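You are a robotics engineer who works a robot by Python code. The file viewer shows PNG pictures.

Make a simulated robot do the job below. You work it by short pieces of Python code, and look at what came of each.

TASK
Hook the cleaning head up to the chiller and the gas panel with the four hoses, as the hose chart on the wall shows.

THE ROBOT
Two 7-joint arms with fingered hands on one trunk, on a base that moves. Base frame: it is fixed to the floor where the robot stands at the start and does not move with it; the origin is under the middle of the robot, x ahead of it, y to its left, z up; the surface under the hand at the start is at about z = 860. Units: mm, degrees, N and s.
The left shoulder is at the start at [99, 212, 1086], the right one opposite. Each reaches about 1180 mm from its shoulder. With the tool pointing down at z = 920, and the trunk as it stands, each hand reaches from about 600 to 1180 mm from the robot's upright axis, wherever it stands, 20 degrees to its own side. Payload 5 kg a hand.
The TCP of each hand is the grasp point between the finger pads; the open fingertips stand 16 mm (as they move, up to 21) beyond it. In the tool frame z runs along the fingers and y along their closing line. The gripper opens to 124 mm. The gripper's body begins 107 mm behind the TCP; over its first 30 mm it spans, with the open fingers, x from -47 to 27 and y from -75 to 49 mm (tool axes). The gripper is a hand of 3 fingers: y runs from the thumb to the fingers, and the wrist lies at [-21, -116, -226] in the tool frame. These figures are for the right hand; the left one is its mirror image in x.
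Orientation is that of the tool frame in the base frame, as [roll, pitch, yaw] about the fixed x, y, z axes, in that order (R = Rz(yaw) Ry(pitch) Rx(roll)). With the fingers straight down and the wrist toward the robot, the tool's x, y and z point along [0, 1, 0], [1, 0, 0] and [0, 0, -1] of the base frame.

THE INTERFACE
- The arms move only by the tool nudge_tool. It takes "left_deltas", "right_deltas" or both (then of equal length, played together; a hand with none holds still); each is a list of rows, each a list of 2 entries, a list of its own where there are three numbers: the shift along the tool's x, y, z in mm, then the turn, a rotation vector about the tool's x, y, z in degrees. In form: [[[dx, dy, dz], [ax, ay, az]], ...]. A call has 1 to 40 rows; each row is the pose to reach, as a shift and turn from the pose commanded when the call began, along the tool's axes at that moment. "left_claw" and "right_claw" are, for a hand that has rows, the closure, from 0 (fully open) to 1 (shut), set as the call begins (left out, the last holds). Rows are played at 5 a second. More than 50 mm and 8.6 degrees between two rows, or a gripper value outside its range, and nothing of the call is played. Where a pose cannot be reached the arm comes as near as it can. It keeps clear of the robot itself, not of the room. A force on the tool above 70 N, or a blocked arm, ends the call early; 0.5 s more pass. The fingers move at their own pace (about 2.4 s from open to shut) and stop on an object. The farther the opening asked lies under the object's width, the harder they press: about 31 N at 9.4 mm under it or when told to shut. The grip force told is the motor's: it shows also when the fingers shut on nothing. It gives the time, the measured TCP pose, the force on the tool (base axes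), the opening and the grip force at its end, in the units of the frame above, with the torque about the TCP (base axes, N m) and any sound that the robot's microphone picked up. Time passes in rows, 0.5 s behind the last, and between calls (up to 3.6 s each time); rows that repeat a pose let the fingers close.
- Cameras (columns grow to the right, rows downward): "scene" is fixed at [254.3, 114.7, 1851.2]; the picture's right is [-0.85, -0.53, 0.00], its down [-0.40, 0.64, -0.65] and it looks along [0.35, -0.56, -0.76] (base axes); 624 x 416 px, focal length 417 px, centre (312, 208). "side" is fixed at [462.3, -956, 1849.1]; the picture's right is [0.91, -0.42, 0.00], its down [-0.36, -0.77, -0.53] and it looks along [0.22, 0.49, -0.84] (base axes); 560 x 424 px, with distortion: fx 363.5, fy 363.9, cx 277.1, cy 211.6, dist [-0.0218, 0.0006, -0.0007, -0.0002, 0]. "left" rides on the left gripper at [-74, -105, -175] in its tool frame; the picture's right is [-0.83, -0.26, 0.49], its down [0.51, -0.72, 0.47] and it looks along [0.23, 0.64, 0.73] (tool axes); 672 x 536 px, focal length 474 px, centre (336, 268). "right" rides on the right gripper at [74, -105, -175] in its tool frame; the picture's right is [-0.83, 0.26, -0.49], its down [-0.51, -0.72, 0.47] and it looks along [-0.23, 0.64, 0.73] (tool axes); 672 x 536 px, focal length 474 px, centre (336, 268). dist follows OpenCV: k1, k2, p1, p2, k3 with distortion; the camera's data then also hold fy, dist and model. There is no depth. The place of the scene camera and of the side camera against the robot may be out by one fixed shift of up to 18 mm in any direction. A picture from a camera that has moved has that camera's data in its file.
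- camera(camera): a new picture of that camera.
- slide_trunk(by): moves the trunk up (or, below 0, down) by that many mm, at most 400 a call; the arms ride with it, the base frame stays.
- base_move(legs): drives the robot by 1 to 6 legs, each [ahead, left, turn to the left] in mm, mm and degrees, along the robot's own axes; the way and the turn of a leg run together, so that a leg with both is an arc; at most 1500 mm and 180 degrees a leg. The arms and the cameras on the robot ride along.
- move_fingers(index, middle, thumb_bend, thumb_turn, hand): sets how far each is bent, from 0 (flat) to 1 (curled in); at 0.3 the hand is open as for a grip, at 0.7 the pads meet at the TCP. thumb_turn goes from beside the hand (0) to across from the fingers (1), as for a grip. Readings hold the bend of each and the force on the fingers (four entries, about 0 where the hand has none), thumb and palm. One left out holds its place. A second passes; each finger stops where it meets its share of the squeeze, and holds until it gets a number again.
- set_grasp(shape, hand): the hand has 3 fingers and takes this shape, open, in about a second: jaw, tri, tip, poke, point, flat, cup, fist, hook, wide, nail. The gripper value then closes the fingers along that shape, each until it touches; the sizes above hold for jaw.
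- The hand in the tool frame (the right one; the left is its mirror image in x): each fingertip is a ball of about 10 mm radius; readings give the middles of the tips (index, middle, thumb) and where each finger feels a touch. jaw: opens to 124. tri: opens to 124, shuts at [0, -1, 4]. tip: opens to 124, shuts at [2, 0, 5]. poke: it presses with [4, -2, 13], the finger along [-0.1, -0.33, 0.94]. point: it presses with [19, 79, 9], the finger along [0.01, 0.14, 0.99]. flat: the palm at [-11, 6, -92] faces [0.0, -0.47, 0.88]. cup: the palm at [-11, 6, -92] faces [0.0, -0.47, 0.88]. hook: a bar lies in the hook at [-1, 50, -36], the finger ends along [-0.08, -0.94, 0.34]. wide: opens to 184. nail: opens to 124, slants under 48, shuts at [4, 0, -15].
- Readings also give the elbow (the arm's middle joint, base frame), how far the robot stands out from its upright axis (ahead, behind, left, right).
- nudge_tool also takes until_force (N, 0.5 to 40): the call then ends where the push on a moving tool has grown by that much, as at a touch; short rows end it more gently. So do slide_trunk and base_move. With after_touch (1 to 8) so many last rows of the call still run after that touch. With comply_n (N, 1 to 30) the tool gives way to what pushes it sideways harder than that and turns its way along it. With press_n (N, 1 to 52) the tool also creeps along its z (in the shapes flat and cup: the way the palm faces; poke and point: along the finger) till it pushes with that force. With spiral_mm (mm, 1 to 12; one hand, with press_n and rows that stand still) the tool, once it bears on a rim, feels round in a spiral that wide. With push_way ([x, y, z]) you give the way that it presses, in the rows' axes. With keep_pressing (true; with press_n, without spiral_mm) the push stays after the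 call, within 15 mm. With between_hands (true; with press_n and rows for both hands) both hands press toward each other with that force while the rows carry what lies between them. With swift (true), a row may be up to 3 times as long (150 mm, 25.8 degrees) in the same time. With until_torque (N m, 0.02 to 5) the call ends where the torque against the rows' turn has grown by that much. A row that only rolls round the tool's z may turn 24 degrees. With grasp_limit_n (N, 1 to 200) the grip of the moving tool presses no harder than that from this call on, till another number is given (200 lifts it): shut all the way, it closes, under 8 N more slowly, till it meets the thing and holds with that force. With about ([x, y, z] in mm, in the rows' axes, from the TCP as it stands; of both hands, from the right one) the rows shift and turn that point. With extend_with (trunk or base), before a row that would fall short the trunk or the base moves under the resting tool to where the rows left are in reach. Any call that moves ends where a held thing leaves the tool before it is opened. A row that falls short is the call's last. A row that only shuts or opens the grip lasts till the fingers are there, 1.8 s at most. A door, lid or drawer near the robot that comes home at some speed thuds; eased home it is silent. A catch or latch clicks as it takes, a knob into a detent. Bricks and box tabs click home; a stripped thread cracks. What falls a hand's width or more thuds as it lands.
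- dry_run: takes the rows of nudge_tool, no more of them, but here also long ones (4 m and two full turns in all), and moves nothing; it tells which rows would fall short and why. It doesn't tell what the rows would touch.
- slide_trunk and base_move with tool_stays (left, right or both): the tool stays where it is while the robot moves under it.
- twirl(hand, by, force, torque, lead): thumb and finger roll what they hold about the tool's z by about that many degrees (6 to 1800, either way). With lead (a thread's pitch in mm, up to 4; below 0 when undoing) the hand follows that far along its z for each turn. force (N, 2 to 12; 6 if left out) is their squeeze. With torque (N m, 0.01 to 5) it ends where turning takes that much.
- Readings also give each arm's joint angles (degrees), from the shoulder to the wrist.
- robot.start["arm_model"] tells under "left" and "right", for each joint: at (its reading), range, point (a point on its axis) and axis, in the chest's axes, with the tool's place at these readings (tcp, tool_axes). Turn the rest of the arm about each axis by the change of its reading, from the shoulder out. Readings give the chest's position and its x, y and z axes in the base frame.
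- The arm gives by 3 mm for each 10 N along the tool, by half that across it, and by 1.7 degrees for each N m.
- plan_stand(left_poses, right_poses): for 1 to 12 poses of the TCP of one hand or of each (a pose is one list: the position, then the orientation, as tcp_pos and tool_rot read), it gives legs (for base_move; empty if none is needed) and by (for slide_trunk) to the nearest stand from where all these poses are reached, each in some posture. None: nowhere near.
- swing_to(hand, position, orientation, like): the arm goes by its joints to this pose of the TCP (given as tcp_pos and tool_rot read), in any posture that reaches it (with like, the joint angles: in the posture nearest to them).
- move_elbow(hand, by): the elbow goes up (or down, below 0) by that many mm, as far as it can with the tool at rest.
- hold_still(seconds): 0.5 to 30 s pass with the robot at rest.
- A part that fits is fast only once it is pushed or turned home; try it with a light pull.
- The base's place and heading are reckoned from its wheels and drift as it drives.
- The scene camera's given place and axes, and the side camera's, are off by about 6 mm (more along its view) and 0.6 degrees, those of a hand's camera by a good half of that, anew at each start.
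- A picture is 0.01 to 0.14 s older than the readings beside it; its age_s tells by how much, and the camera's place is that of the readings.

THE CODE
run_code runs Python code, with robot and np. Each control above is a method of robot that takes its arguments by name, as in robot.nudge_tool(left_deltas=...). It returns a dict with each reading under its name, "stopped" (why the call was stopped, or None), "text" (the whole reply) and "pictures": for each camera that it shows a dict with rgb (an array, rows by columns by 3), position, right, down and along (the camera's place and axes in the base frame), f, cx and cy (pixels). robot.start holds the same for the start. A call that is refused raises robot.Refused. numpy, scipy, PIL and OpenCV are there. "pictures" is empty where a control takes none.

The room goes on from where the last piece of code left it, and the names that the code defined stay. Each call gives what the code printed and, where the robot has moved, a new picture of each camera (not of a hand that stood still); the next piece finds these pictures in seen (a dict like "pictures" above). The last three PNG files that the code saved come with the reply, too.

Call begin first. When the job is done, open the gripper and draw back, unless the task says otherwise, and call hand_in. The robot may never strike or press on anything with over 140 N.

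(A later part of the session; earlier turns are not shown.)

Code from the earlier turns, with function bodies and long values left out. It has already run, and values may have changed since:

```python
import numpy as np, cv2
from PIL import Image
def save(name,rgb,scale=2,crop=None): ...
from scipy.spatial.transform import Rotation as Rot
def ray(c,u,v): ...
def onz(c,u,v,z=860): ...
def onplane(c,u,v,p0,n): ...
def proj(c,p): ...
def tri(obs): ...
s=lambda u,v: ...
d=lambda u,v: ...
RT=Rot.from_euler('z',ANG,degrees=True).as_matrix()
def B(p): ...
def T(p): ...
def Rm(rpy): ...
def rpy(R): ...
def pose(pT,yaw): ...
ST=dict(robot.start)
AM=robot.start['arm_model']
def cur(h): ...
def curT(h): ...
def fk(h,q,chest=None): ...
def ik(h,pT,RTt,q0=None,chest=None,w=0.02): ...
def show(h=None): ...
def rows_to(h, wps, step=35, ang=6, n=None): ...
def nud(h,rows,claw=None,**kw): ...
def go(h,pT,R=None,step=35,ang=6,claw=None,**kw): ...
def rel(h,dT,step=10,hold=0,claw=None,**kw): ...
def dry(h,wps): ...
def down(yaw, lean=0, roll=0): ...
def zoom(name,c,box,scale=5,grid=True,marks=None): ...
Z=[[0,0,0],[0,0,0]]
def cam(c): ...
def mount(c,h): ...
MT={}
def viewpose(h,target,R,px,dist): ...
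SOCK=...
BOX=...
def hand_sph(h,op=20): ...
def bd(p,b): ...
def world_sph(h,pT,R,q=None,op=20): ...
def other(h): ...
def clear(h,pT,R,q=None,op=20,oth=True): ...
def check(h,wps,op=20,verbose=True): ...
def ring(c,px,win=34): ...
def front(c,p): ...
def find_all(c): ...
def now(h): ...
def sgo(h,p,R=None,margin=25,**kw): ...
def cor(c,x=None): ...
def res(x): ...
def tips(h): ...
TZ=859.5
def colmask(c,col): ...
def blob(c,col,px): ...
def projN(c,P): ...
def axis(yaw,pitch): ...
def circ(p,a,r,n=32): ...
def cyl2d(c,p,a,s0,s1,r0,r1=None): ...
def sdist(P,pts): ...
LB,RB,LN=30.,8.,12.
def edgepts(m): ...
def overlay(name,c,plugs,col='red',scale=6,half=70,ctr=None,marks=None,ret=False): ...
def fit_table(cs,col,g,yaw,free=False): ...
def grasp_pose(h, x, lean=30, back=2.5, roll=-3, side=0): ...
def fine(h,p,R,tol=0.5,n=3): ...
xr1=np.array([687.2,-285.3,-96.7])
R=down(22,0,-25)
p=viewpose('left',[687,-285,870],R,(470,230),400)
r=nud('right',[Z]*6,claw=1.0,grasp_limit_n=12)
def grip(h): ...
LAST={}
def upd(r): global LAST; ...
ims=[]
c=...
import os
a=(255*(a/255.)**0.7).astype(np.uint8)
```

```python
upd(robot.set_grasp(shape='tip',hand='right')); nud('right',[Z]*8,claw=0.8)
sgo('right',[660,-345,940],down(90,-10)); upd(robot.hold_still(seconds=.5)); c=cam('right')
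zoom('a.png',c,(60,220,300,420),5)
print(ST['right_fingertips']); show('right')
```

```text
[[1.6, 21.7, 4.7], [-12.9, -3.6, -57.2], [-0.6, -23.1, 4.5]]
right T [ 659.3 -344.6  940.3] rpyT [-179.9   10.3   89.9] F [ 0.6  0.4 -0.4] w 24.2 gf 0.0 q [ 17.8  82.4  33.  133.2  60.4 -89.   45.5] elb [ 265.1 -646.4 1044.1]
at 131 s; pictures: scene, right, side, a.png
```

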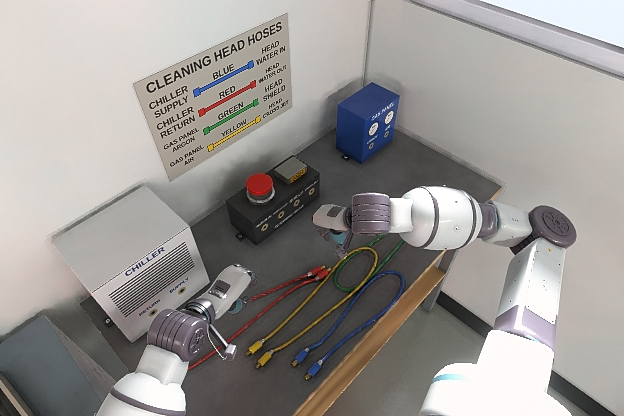

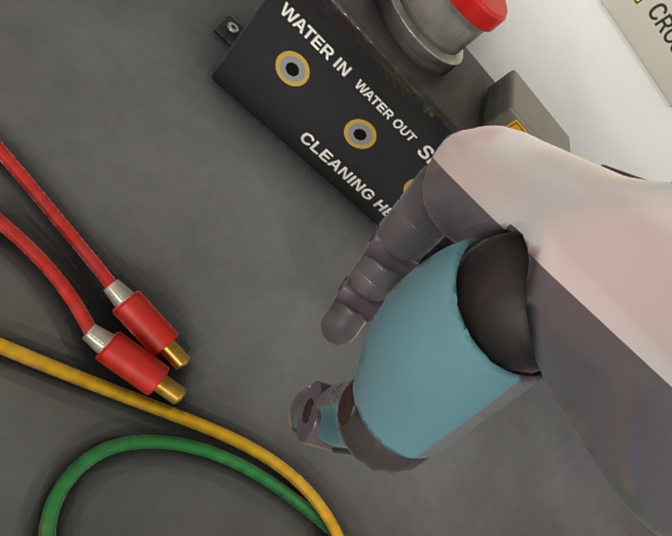

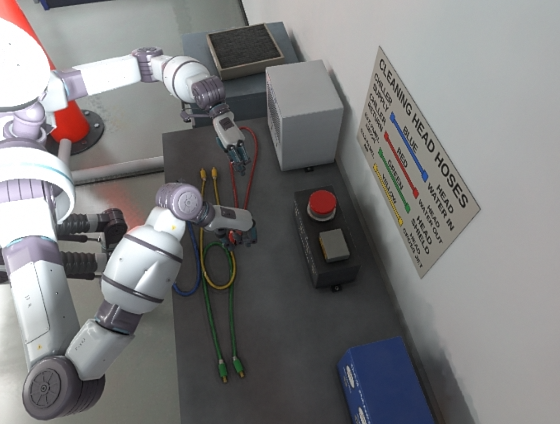

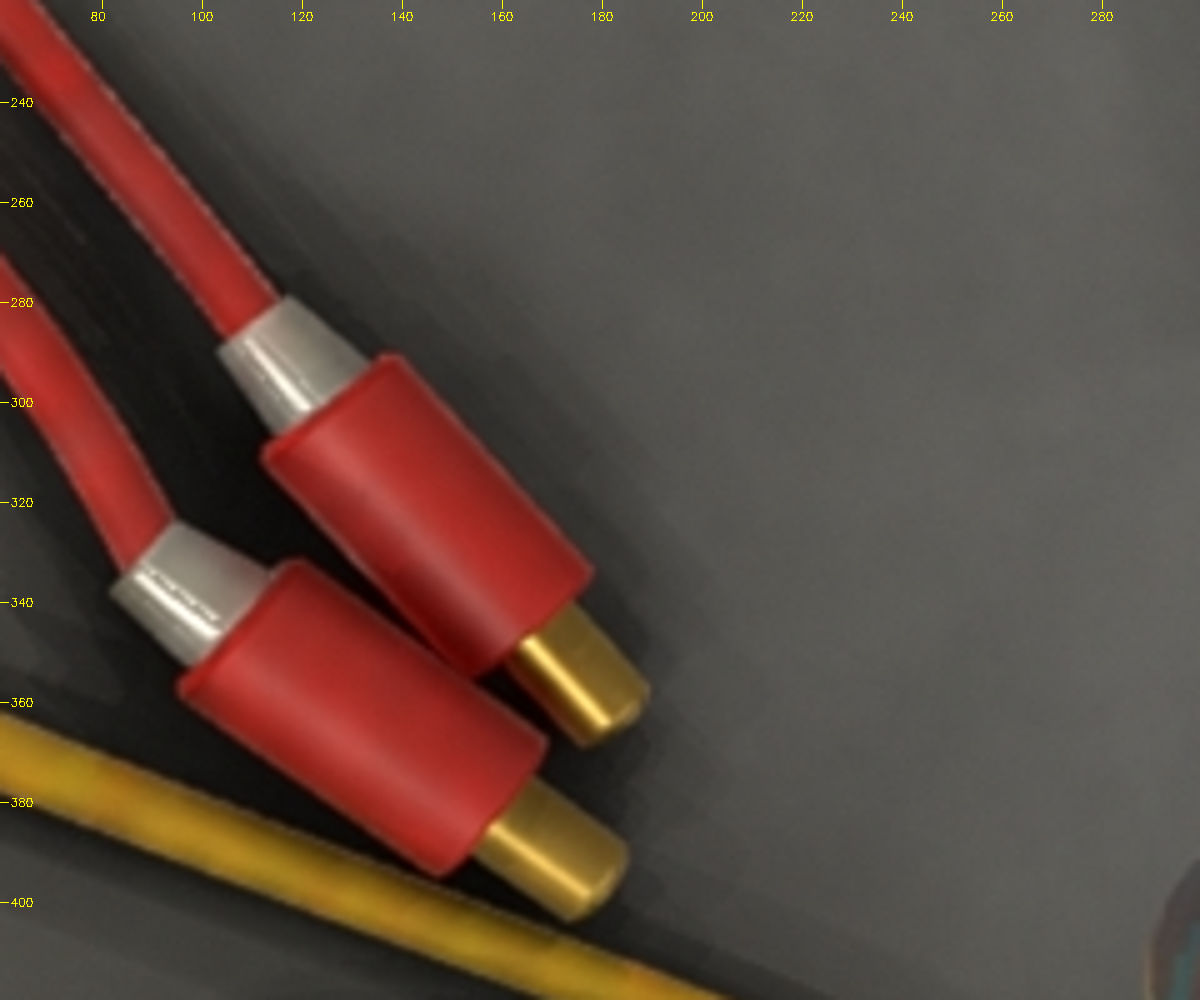

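```python
def topview(name,c,box,z=863,s=2,ret=False):
    u0,u1,v0,v1=box; cc=cor(c)
    W=int((v1-v0)*s);H=int((u1-u0)*s)
    vv,uu=np.meshgrid(v1-(np.arange(W)+.5)/s,u1-(np.arange(H)+.5)/s)
    P=np.c_[uu.ravel(),vv.ravel(),np.full(uu.size,z)]
    if 'dist' in cc:
        q=(RT@P.T).T-cc['position']; zz=q@cc['along']; x=q@cc['right']/zz; y=q@cc['down']/zz; k=cc['dist']; r2=x*x+y*y; f=1+k[0]*r2+k[1]*r2*r2
        px=np.c_[cc['cx']+cc['f']*x*f,cc['cy']+cc['fy']*y*f]
    else: px=projN(cc,P)
    a=cv2.remap(np.asarray(c['rgb']).astype(np.uint8),px[:,0].reshape(H,W).astype(np.float32),px[:,1].reshape(H,W).astype(np.float32),cv2.INTER_CUBIC)
    st=20 if s>=3 else 50
    for u in range(int(np.ceil(u0/st))*st,int(u1),st):
        y=int((u1-u)*s); cv2.putText(a,str(u),(2,y+4),0,.4,(255,255,0),1)
        for v in range(int(np.ceil(v0/st))*st,int(v1),st): cv2.circle(a,(int((v1-v)*s),y),1,(255,255,255),-1)
    for v in range(int(np.ceil(v0/st))*st,int(v1),st): cv2.putText(a,str(v),(int((v1-v)*s)-14,12),0,.4,(255,255,0),1)
    if ret: return a
    Image.fromarray(a).save(name)
sgo('right',[665,-270,960],down(90,0)); upd(robot.hold_still(seconds=.5)); c=cam('right')
topview('a.png',c,(580,760,-340,-100),864,4)
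```

```text
at 133 s; pictures: scene, right, side, a.png
```

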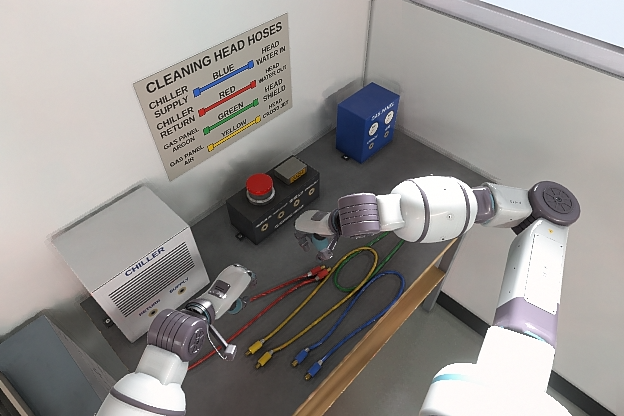

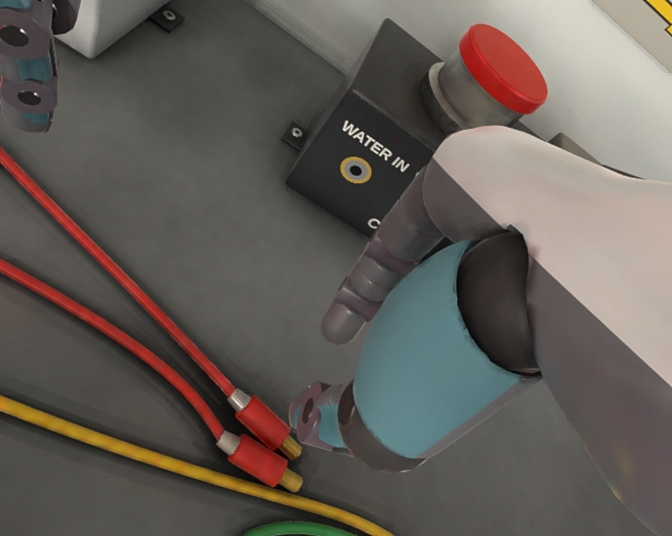

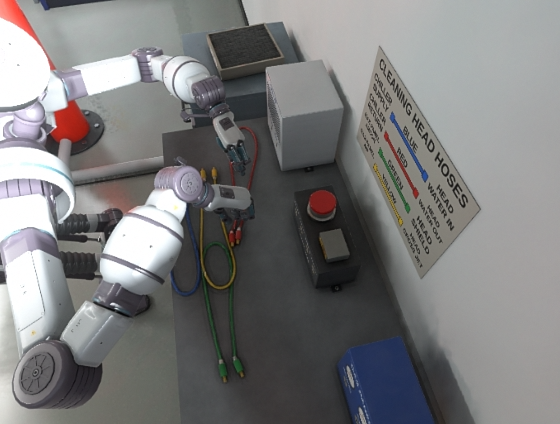

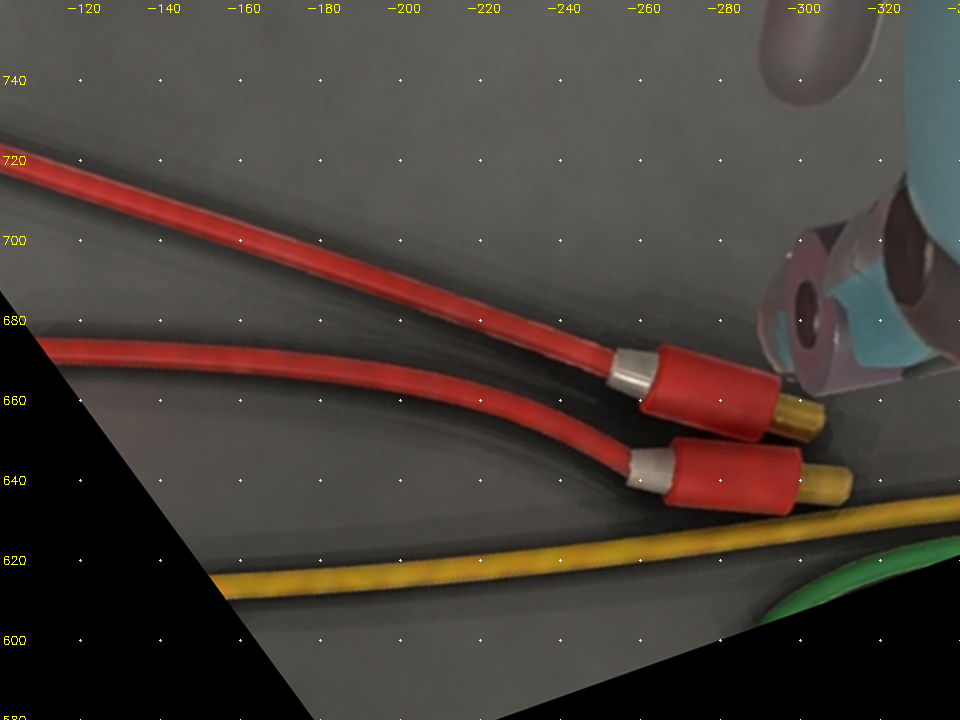

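```python
R=down(85,-10)
th=np.array(ST['right_fingertips'][2])
p=np.array([657,-256,TZ+14.5])-R@th
sgo('right',p+[0,0,25],R,margin=10); print(fine('right',p+[0,0,25],R,tol=1))
r=rel('right',[0,0,-25],step=2,until_force=3); print(tips('right')); grip('right')
r=rel('right',[55,-12,0.3],step=2,until_force=5); print(tips('right')); grip('right')
r=rel('right',[-3,0,0],step=2)
r=rel('right',[0,0,40],step=8)
sgo('right',[700,-330,950],down(90,-10)); upd(robot.hold_still(seconds=.5)); c=cam('right')
topview('a.png',c,(600,780,-360,-140),866,4)
```

```text
[-0.1  0.1 -0.8]
STOPPED: stopped in row 13 (right hand): the force on the tool changed by as much as was asked; the commanded pose now lies on the row's line, as far along as the tool got
[[ 702.1 -257.7  874.5]
 [ 676.5 -258.6  938. ]
 [ 657.3 -255.7  875. ]]
w 26.0 gf 0.0 touch [None, None, [-1.2, -14.5, 9.2]] ff [0.1, 0.0, 0.0, 0.1, 0.5, 0.0] tips [[1.6, 21.7, 4.7], [-12.9, -3.6, -57.2], [-0.6, -23.1, 4.5]]
[[ 757.4 -268.8  875.9]
 [ 731.8 -269.8  939.4]
 [ 712.6 -266.8  876.4]]
w 25.6 gf 0.0 touch [None, None, [1.5, -16.1, 10.6]] ff [0.1, 0.0, 0.0, 0.1, 1.5, 0.0] tips [[1.6, 21.7, 4.7], [-12.9, -3.6, -57.2], [-0.6, -23.1, 4.5]]
at 148 s; pictures: scene, right, side, a.png
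```

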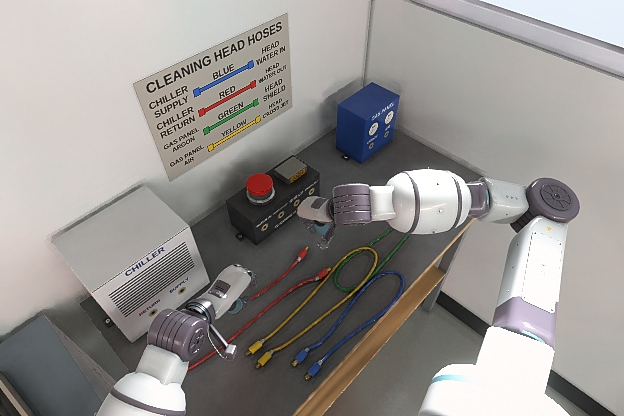

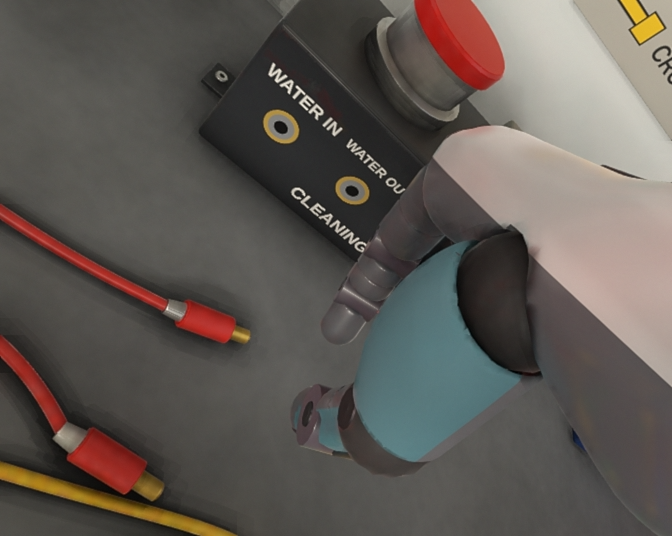

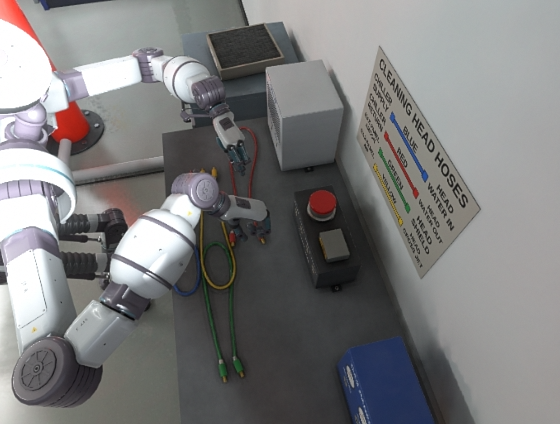

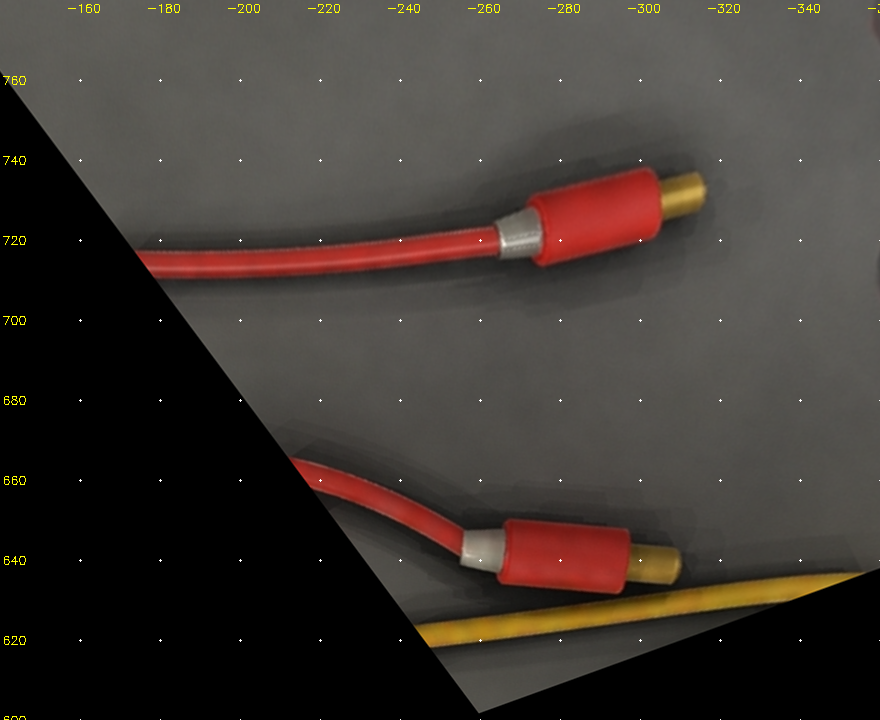

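```python
xr1,e=fit_table([c],'red',[726,-288],-75); print(xr1,e)
upd(robot.set_grasp(shape='nail',hand='right')); nud('right',[Z]*8,claw=0.78); grip('right')
pg,Rg=grasp_pose('right',xr1,lean=27,back=2.5,roll=-2)
sgo('right',pg+[0,0,25],Rg,margin=-10); print(fine('right',pg+[0,0,25],Rg,tol=0.8))
r=rel('right',[0,0,-30],step=2,until_force=2.5); show('right'); print(tips('right')); grip('right')
r=rel('right',[0,0,-1],step=1,hold=2); show('right'); print(tips('right')); grip('right')
c=cam('left'); overlay('b.png',c,[(np.r_[xr1[:2],TZ+8],axis(xr1[2],0))],half=60,scale=7)
```

```text
[ 724.5 -287.6  -75.6] 0.5828343982332171
w 27.5 gf 0.1 touch None ff [0.0, 0.0, 0.0, 0.0, 0.0, 0.0] tips [[5.3, 23.4, -14.1], [-12.9, -3.6, -57.2], [3.5, -24.2, -17.1]]
[-0.1 -0.2  0.3]
STOPPED: stopped in row 15 (right hand): the force on the tool changed by as much as was asked; the commanded pose now lies on the row's line, as far along as the tool got
right T [ 728.  -296.   859.7] rpyT [177.8  27.3 104.7] F [0.2 0.4 0.2] w 27.6 gf 0.0 q [  3.4 107.8  21.7 131.   43.9 -67.3  55.7] elb [ 353.2 -599.  1204. ]
[[ 747.  -278.7  872.1]
 [ 718.7 -283.3  916.3]
 [ 701.4 -292.1  872.5]]
w 27.6 gf 0.0 touch None ff [0.3, 0.0, 0.0, 0.0, 0.0, 0.0] tips [[4.9, 23.3, -15.6], [-12.9, -3.6, -57.2], [3.5, -24.2, -17.1]]
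right T [ 728.  -296.   859.4] rpyT [177.8  27.3 104.7] F [ 1.1 -0.3  2.8] w 27.6 gf 0.1 q [  3.3 107.8  21.7 131.   43.8 -67.3  55.7] elb [ 353.2 -599.  1204. ]
[[ 747.9 -279.6  871.7]
 [ 718.7 -283.3  916. ]
 [ 701.4 -292.1  872.2]]
w 27.6 gf 0.1 touch [[9.4, 18.6, -5.1], None, [9.4, -18.1, -6.3]] ff [1.6, 0.0, 0.0, 0.0, 0.8, 0.0] tips [[4.0, 24.0, -15.0], [-12.9, -3.6, -57.2], [3.5, -24.2, -17.1]]
at 160 s; pictures: scene, right, side, b.png
```

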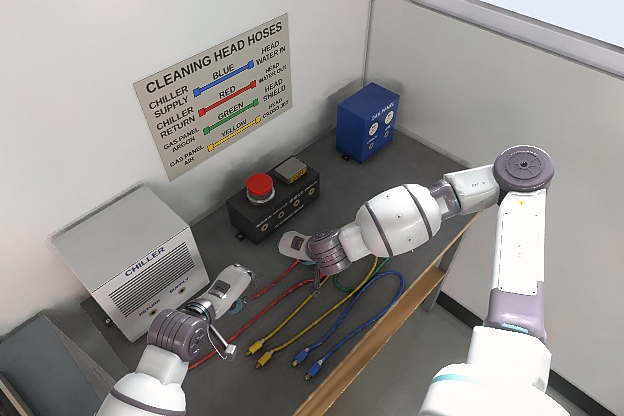

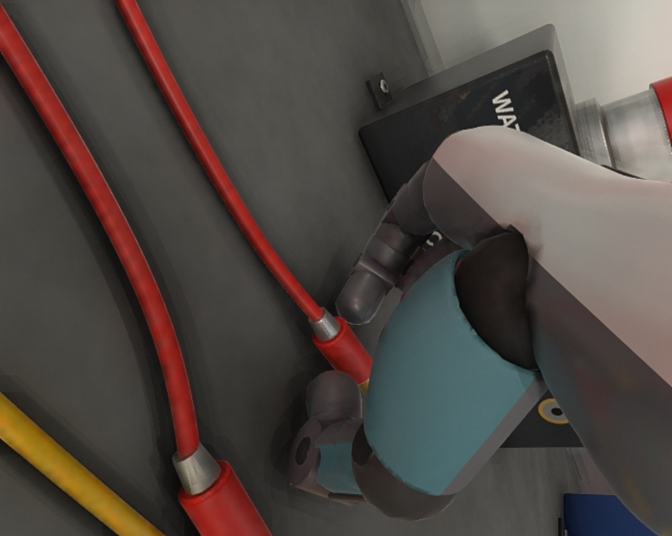

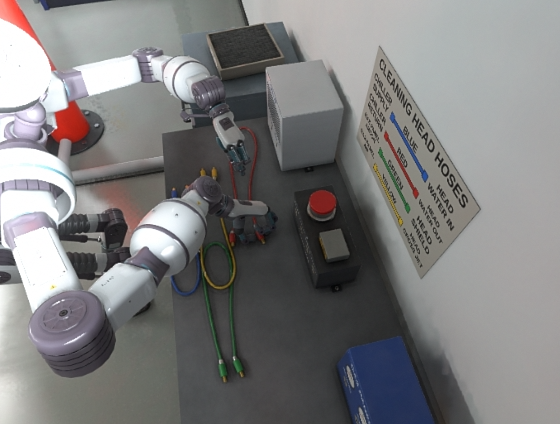

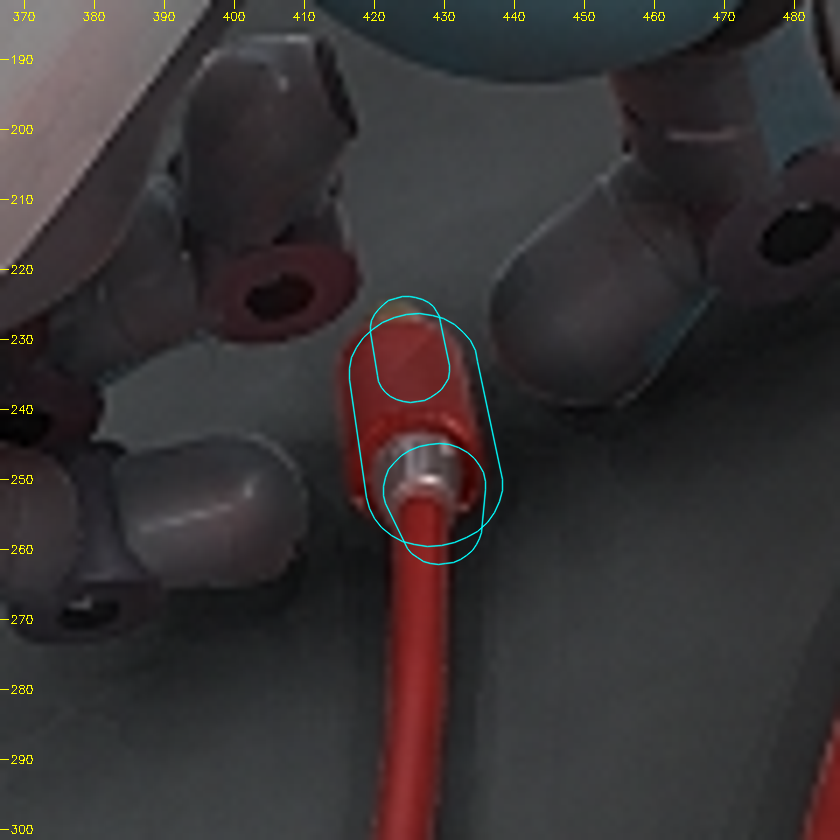

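```python
r=nud('right',[Z]*8,claw=1.0,grasp_limit_n=8); grip('right'); show('right')
c=cam('left'); overlay('a.png',c,[(np.r_[xr1[:2],TZ+8],axis(xr1[2],0))],half=60,scale=7)
rel('right',[0,0,6],step=2,hold=1); grip('right')
for f in (13,18):
    r=nud('right',[Z]*6,claw=1.0,grasp_limit_n=f); grip('right')
    if r['stopped']: break
c=cam('left'); overlay('b.png',c,[(np.r_[xr1[:2],TZ+13],axis(xr1[2],0))],half=60,scale=7)
```

```text
w 10.2 gf 7.8 touch [[8.4, 7.3, -9.9], None, [3.0, -9.1, -13.0]] ff [9.8, 0.1, 0.0, 0.0, 5.5, 0.0] tips [[6.3, 14.0, -14.7], [-12.7, -4.4, -68.5], [3.3, -16.6, -17.5]]
right T [ 728.3 -295.7  860. ] rpyT [177.4  27.3 104.6] F [ 0.8 -0.1  3.6] w 10.2 gf 7.8 q [  3.4 107.8  21.8 130.9  43.9 -67.3  55.7] elb [ 353.2 -599.  1204. ]
w 9.6 gf 3.4 touch [[6.1, 5.9, -13.8], None, [3.8, -8.7, -14.0]] ff [3.7, 0.1, 0.0, 0.0, 3.3, 0.0] tips [[5.0, 14.0, -13.8], [-12.7, -4.1, -67.5], [2.4, -18.5, -16.3]]
w 9.7 gf 5.5 touch [[6.4, 5.7, -13.9], None, [4.9, -9.1, -13.6]] ff [5.3, 0.0, 0.0, 0.1, 5.1, 0.0] tips [[6.1, 14.8, -14.7], [-12.8, -3.1, -71.3], [2.9, -17.6, -16.4]]
w 8.4 gf 8.2 touch [[6.8, 6.0, -12.7], None, [4.1, -8.8, -12.8]] ff [7.2, 0.1, 0.0, 0.1, 6.9, 0.0] tips [[6.7, 12.6, -14.6], [-12.8, -3.1, -71.3], [3.0, -16.9, -16.3]]
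at 166 s; pictures: scene, right, side, a.png, b.png
```

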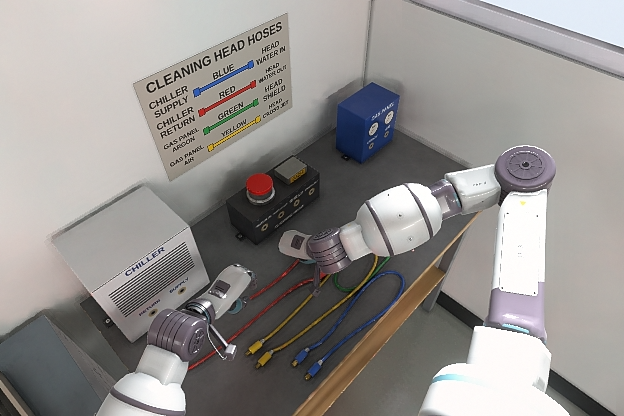

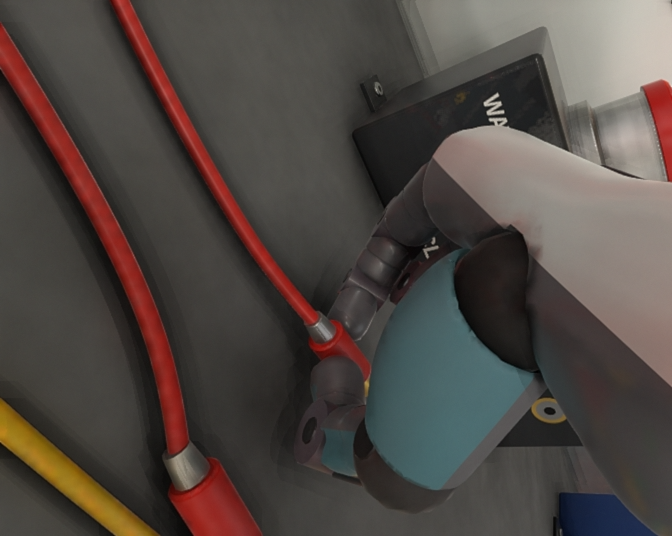

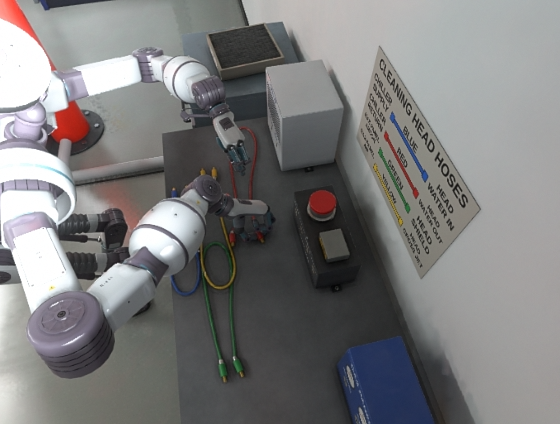

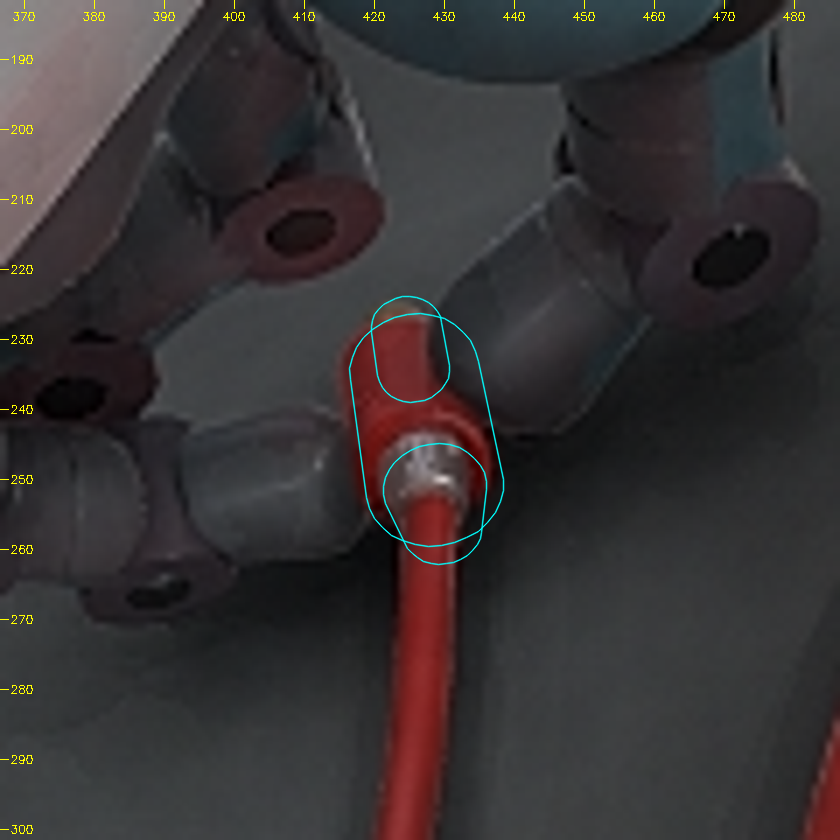

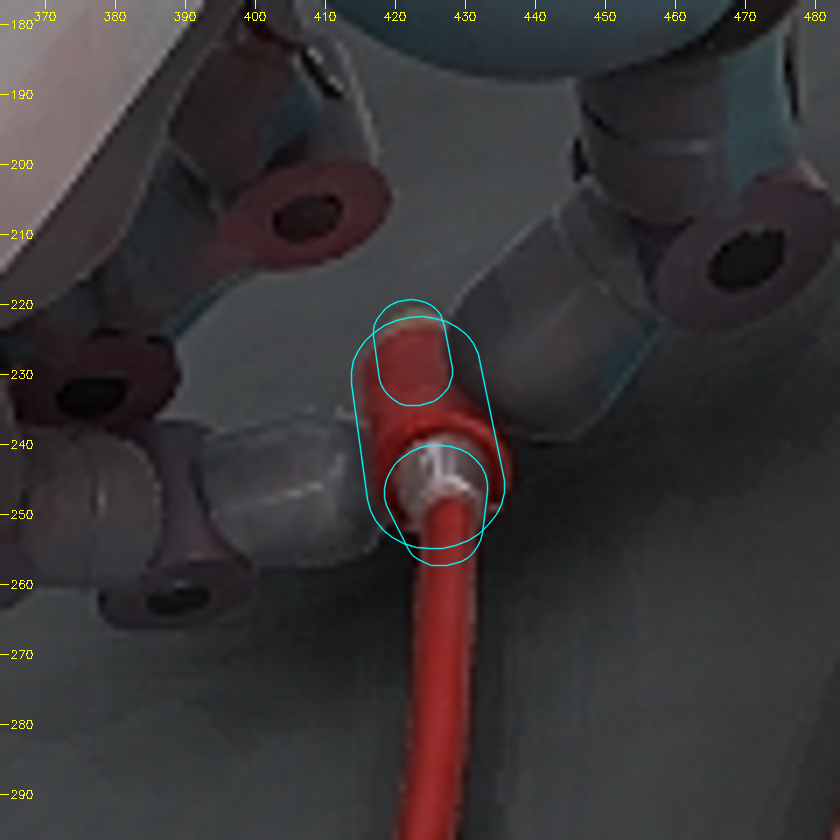

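```python
for f in (23,28,34,45):
    r=nud('right',[Z]*6,claw=1.0,grasp_limit_n=f); print(f,end=' '); grip('right')
    if r['stopped']: break
    t=r.get('right_touch')
    if t and t[0] and t[0][2]>-10.5: break
upd(robot.hold_still(seconds=3)); grip('right')
c=cam('left'); overlay('b.png',c,[(np.r_[xr1[:2],TZ+13],axis(xr1[2],0))],half=60,scale=7)
```

```text
23 w 8.5 gf 10.1 touch [[4.1, 6.2, -11.3], None, [3.0, -9.4, -11.5]] ff [10.0, 0.0, 0.0, 0.2, 9.6, 0.1] tips [[6.7, 12.6, -14.6], [-12.8, -3.1, -71.3], [3.0, -16.9, -16.3]]
28 w 8.5 gf 12.8 touch [[5.8, 5.6, -12.2], None, [2.7, -8.5, -13.8]] ff [10.2, 0.1, 0.0, 0.0, 10.0, 0.0] tips [[6.7, 12.6, -14.6], [-12.8, -3.1, -71.3], [2.7, -17.0, -17.6]]
34 w 8.3 gf 14.2 touch [[3.2, 5.5, -10.6], None, [1.4, -8.8, -11.6]] ff [12.8, 0.1, 0.1, 0.1, 12.3, 0.1] tips [[6.7, 12.6, -14.6], [-12.8, -3.1, -71.3], [3.2, -17.1, -17.0]]
45 w 8.3 gf 13.4 touch [[2.7, 6.1, -11.2], None, [2.1, -8.2, -11.0]] ff [12.8, 0.1, 0.0, 0.1, 12.4, 0.0] tips [[6.7, 12.6, -14.6], [-12.8, -3.1, -71.3], [3.2, -17.1, -17.0]]
w 8.3 gf 14.2 touch [[2.8, 6.1, -10.6], None, [2.0, -9.4, -11.6]] ff [12.8, 0.0, 0.0, 0.1, 12.3, 0.1] tips [[6.7, 12.6, -14.6], [-12.8, -3.1, -71.3], [3.2, -17.1, -17.0]]
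at 174 s; pictures: scene, side, b.png
```

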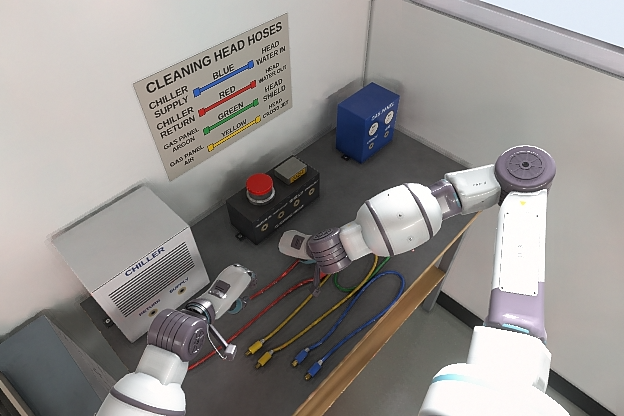

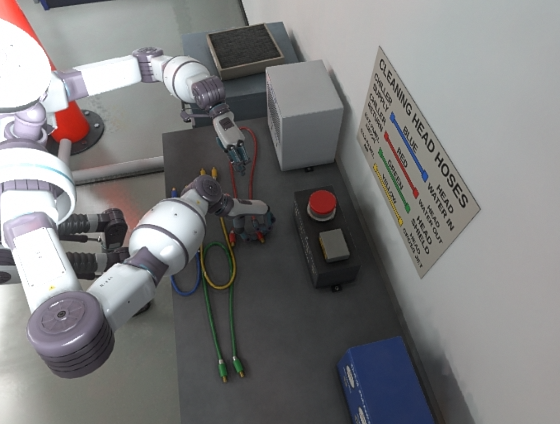

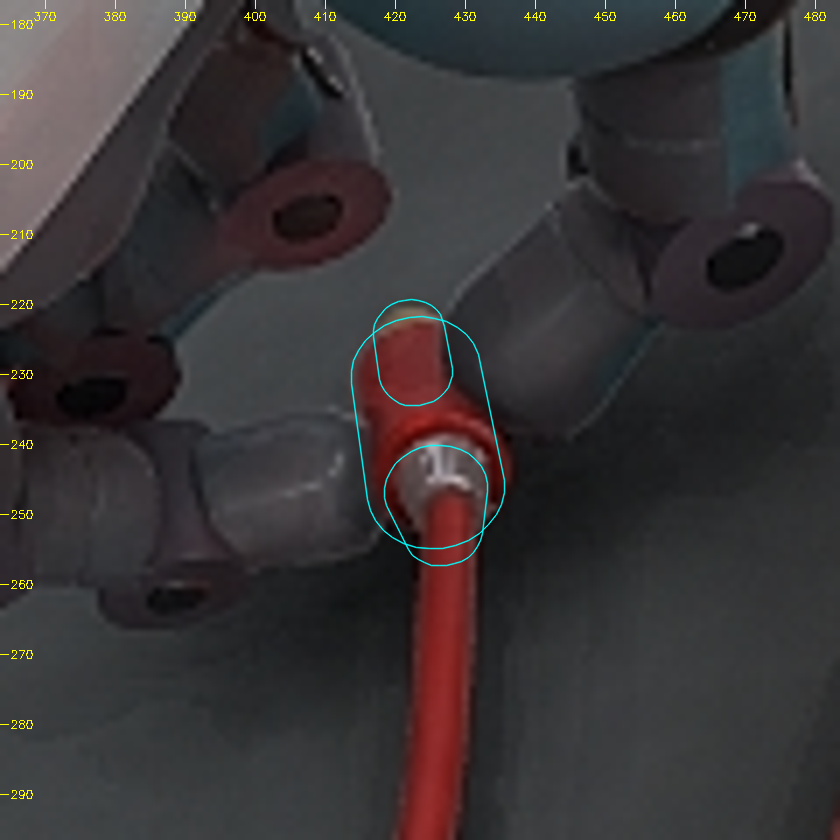

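```python
p,R=curT('right')
HP={'right':(R.T@(np.array([xr1[0],xr1[1],TZ+13.5])-p),R.T@axis(xr1[2],0))}
print(HP)
def plug(h):
    p,R=curT(h); return p+R@HP[h][0],R@HP[h][1]
NY=0.5  # yaw of the socket axes in the table frame
def align(a,b):
    v=np.cross(a,b); s=np.linalg.norm(v)
    return np.eye(3) if s<1e-9 else Rot.from_rotvec(v/s*np.arctan2(s,a@b)).as_matrix()
def pose_for(h,tip,ax=None,R0=None):
    # TCP pose that puts the nipple's tip at 'tip' with the plug along ax
    ax=axis(NY,0) if ax is None else ax
    R=curT(h)[1] if R0 is None else R0
    a=R@HP[h][1]
    R=Rot.from_euler('z',np.arctan2(ax[1],ax[0])-np.arctan2(a[1],a[0])).as_matrix()@R
    R=align(R@HP[h][1],ax)@R
    return np.array(tip)-R@(HP[h][0]+HP[h][1]*(LB/2+LN)),R
rel('right',[0,0,50],step=5); grip('right')
ps,Rs=pose_for('right',SOCK['wout']+[-45,0,0])
print(ps,rpy(Rs)); check('right',[(ps+[-15,0,8],Rs),(ps,Rs)]); dry('right',[(ps,Rs)])
for R in (down(22,0,-25),down(30,0,-15),down(35,10,-20)):
    p=viewpose('left',SOCK['wout']+[-20,0,0],R,(480,230),320); check('left',[(p,R)]); print(p+R@MT['left'][0])
```

```text
{'right': (array([  3.4,   0.8, -11.9]), array([-0.9, -0. ,  0.5]))}
w 8.3 gf 13.7 touch [[2.5, 5.8, -11.2], None, [1.7, -8.1, -10.9]] ff [12.6, 0.1, 0.0, 0.1, 12.1, 0.0] tips [[6.7, 12.6, -14.6], [-12.8, -3.1, -71.3], [3.2, -17.1, -17.0]]
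[ 783.  -322.5  904.8] [ 177.7   27.2 -179.2]
[ 768.  -322.5  912.8] ikerr 0.0 q [ 17.  92.  22. 107. 120. -53. -79.] [(38, 'f', 'table'), (58, 'f', 'head'), (74, 'f', 'head2')]
[ 783.  -322.5  904.8] ikerr 0.0 q [ 13.  95.  22. 105. 125. -50. -83.] [(30, 'f', 'table'), (43, 'f', 'head'), (60, 'f', 'head2')]
7 rows: every row is in reach
right fingertips at the last pose, as now bent (base frame): [[682.0, -476.0, 914.0], [669.0, -492.0, 973.0], [678.0, -506.0, 916.0]]
[ 871.7 -185.2  953.5] ikerr 0.0 q [113.   1. -67.  69.  92. -48. -25.] [(-33, 'w', 'chiller'), (-3, 'p', 'chiller'), (-2, 'f', 'head')]
[ 739.1  -55.6 1067.8]
[ 856.5 -187.7  972. ] ikerr 0.0 q [120.   0. -72.  71.  83. -53.  -5.] [(-6, 'w', 'chiller'), (-3, 'f', 'head'), (8, 'f', 'cap')]
[ 718.3  -97.2 1114. ]
[ 833.8 -187.4  978.3] ikerr 0.0 q [119.   4. -74.  85.  63. -50.  10.] [(-2, 'f', 'head'), (13, 'f', 'cap'), (53, 'w', 'chiller')]
[ 664.1 -111.8 1092.1]
at 177 s; pictures: scene, right, side
```

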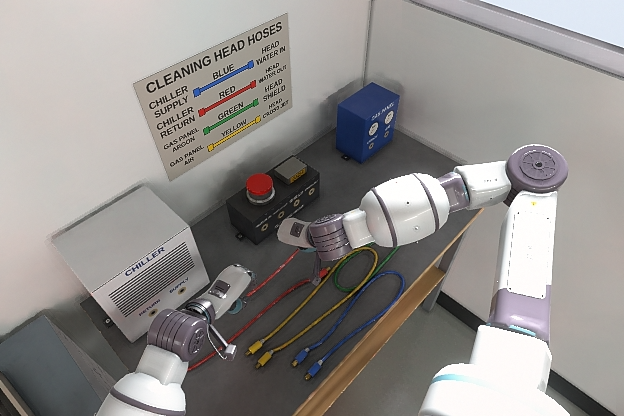

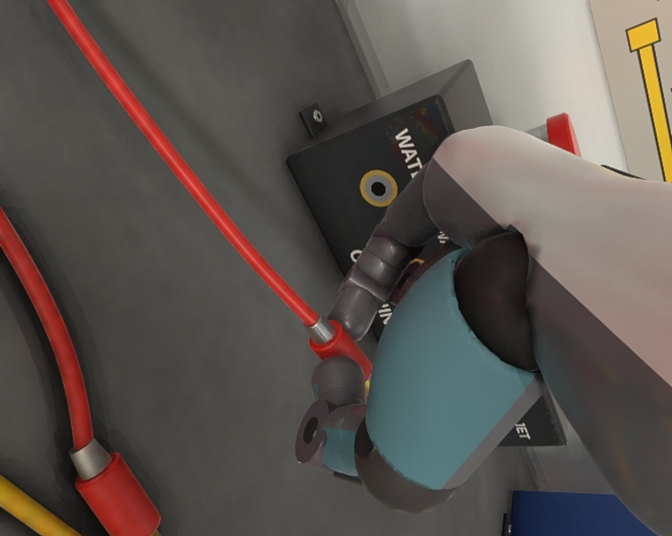

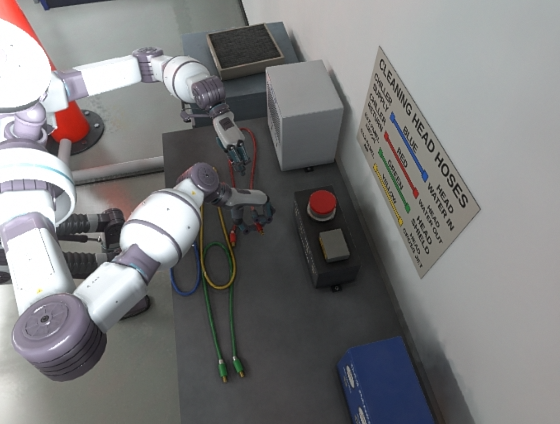

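```python
def hand_sph(h,op=20):
    m=1 if h=='right' else -1
    if ST[h+'_shape']=='nail' and op<45:
        s=[((5,op/2+9,-15),10,'f'),((5,op/2+30,-22),11,'f'),((6,op/2+42,-45),12,'f'),((8,op/2+40,-72),12,'f'),((3,-op/2-11,-17),11,'f'),((2,-op/2-26,-38),14,'f'),((0,-op/2-40,-62),14,'f'),((-14,15,-50),12,'f'),((-16,38,-62),12,'f')]
    else:
        s=[((0,op/2+10,4),10,'f'),((0,-op/2-10,4),11,'f'),((2,op/2+24,-18),12,'f'),((0,-op/2-22,-22),14,'f'),((5,op/2+34,-48),13,'f'),((-16,40,-55),13,'f'),((0,-op/2-38,-52),16,'f')]
    s+=[((0,-58,-85),21,'p'),((0,-50,-115),22,'p'),((-20,30,-100),20,'p'),((5,30,-100),20,'p'),((-22,-5,-130),25,'p'),((3,-5,-130),25,'p'),((-22,-45,-150),27,'p'),((0,-45,-150),27,'p'),((-21,-80,-180),42,'w'),((-21,-116,-226),62,'w'),((74,-105,-175),28,'cam')]
    return [(np.array([m*c[0],c[1],c[2]],float),r,n) for c,r,n in s]
def find_view(h,target,dirpref,osph,n=6000,dist=(250,430),seed=0,margin=35,top=3,cone=30):
    rng=np.random.default_rng(seed); target=np.array(target,float); dirpref=np.array(dirpref,float)/np.linalg.norm(dirpref)
    hs=hand_sph(h,ST[h+'_width']); HC=np.array([c for c,_,_ in hs]); HR=np.array([r for _,r,_ in hs])
    OC=np.array([c for c,_,_ in osph]); OR=np.array([r for _,r,_ in osph])
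    LO=np.array([b[0] for b in BOX.values()],float); HI=np.array([b[1] for b in BOX.values()],float)
    out=[]
    for i in range(n):
        R=down(rng.uniform(-10,110) if h=='left' else rng.uniform(70,190),rng.uniform(-40,40),rng.uniform(-45,15))
        px=(rng.uniform(250,600),rng.uniform(60,440))
        if px[0]<415 and px[1]>70: continue
        if h=='right': px=(672-px[0],px[1])
        ds=rng.uniform(*dist); p=viewpose(h,target,R,px,ds); cp=p+R@MT[h][0]; dv=(cp-target)/ds
        ang=np.degrees(np.arccos(np.clip(dv@dirpref,-1,1)))
        if ang>cone: continue
        W=p+HC@R.T
        q=np.maximum(LO[None]-W[:,None],W[:,None]-HI[None]); cl=(np.linalg.norm(np.maximum(q,0),axis=2)+np.minimum(q.max(2),0)-HR[:,None]).min()
        cl=min(cl,(np.linalg.norm(W[:,None]-OC[None],axis=2)-HR[:,None]-OR[None]).min()-10)
        if cl<margin: continue
        t=np.clip((OC-target)@dv,0,ds); vis=(np.linalg.norm(OC-target-np.outer(t,dv),axis=1)-OR).min()
        if vis<5: continue
        out.append((ds+3*ang-2*min(vis,15),p,R,cp,vis,px,ds))
    out.sort(key=lambda x:x[0]); res=[]
    for sc,p,R,cp,vis,px,ds in out[:40]:
        q,e=ik(h,p,R)
        if e>2: continue
        lo,hi=np.array(AM[h]['range']).T
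        if min((q-lo).min(),(hi-q).min())<3: continue
        cl=clear(h,p,R,q,ST[h+'_width'],oth=osph)
        if cl[0][0]<margin: continue
        print('view',p,rpy(R),'cam',cp,'vis %.0f d %.0f'%(vis,ds),np.round(px),cl[:2]); res.append((p,R))
        if len(res)==top: break
    return res
sgo('right',ps+[-15,0,8],Rs,step=12,ang=4); grip('right')
sgo('right',ps,Rs,step=8); grip('right'); show('right')
pe,Re=pose_for('right',SOCK['wout']+[-4,0,0])
osph=world_sph('right',pe,Re,ST['right_joint angles'],12)
V=find_view('left',SOCK['wout']+[-6,0,0],[-0.45,0.75,0.5],osph)
```

```text
w 7.7 gf 16.9 touch [[4.4, 5.7, -11.0], None, [3.1, -9.2, -10.8]] ff [11.4, 0.1, 0.0, 0.0, 11.2, 0.0] tips [[6.7, 12.6, -14.6], [-12.8, -3.1, -71.3], [3.8, -16.3, -16.2]]
w 7.1 gf 14.0 touch [[2.0, 6.2, -8.2], None, [0.5, -9.7, -7.3]] ff [12.3, 0.0, 0.1, 0.0, 12.5, 0.0] tips [[6.7, 12.6, -14.6], [-13.0, -1.8, -72.0], [3.8, -16.3, -16.2]]
right T [ 782.7 -323.1  904.6] rpyT [ 177.7   27.1 -179.3] F [-0.2 -0.5 -0.5] w 7.1 gf 14.0 q [ 18.9  97.2  13.8 104.7 127.2 -47.7 -84.6] elb [ 299.7 -635.7 1145.9]
view [ 816.5 -231.3 1107.3] [148.5 -30.4   0.9] cam [ 701.8  -51.3 1151. ] vis 8 d 386 [570. 424.] [(65, 'f', 'cap'), (77, 'w', 'chiller')]
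view [ 832.5 -186.  1118.5] [147.4 -34.4   7.4] cam [ 697.2  -18.4 1151.3] vis 11 d 411 [597. 349.] [(49, 'p', 'chiller'), (58, 'f', 'chiller')]
view [ 897.9 -238.1 1092.1] [174.9 -32.1  -7.3] cam [ 763.8  -98.9 1192.6] vis 7 d 365 [555. 242.] [(48, 'f', 'cap'), (90, 'cam', 'chiller')]
at 182 s; pictures: scene, right, side
```

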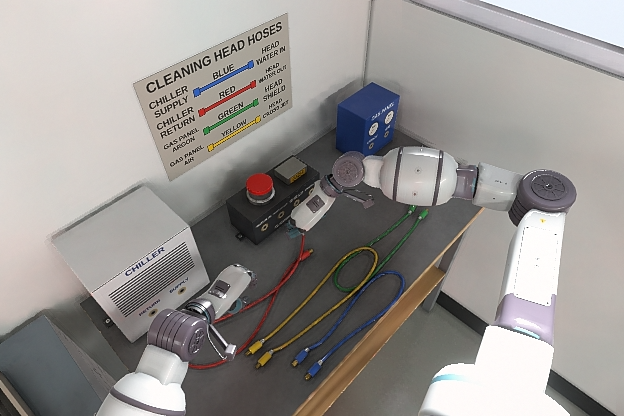

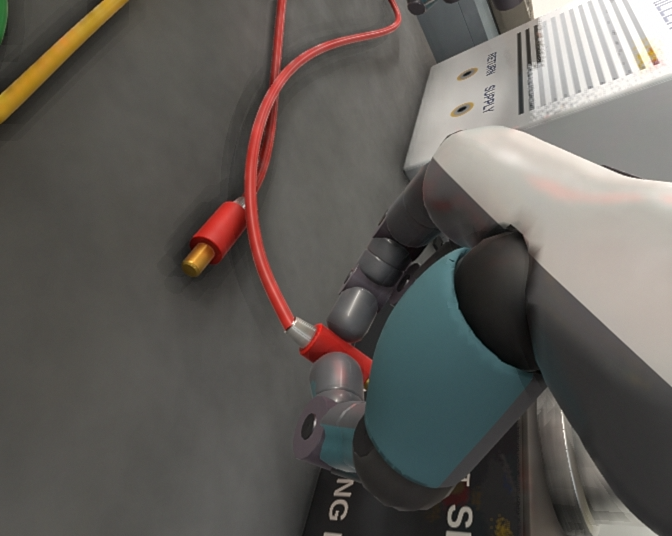

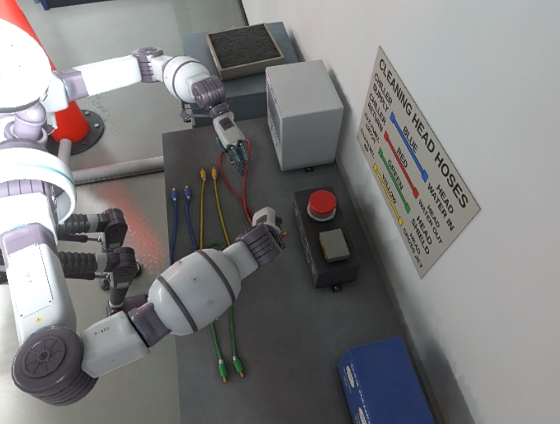

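```python
upd(robot.hold_still(seconds=1)); grip('right')
cl=cam('left'); cr=cam('right')
overlay('a.png',cl,[plug('right')],half=55,scale=8)
overlay('b.png',cr,[plug('right')],half=70,scale=6)
save('c.png',cl['rgb'],1.3)
```

```text
w 0.0 gf 30.8 touch None ff [0.0, 0.0, 0.0, 0.0, 0.0, 0.1] tips [[7.4, 5.6, -15.0], [-12.5, -4.4, -65.3], [1.7, -7.7, -17.9]]
at 186 s; pictures: scene, right, side, a.png, b.png, c.png
```

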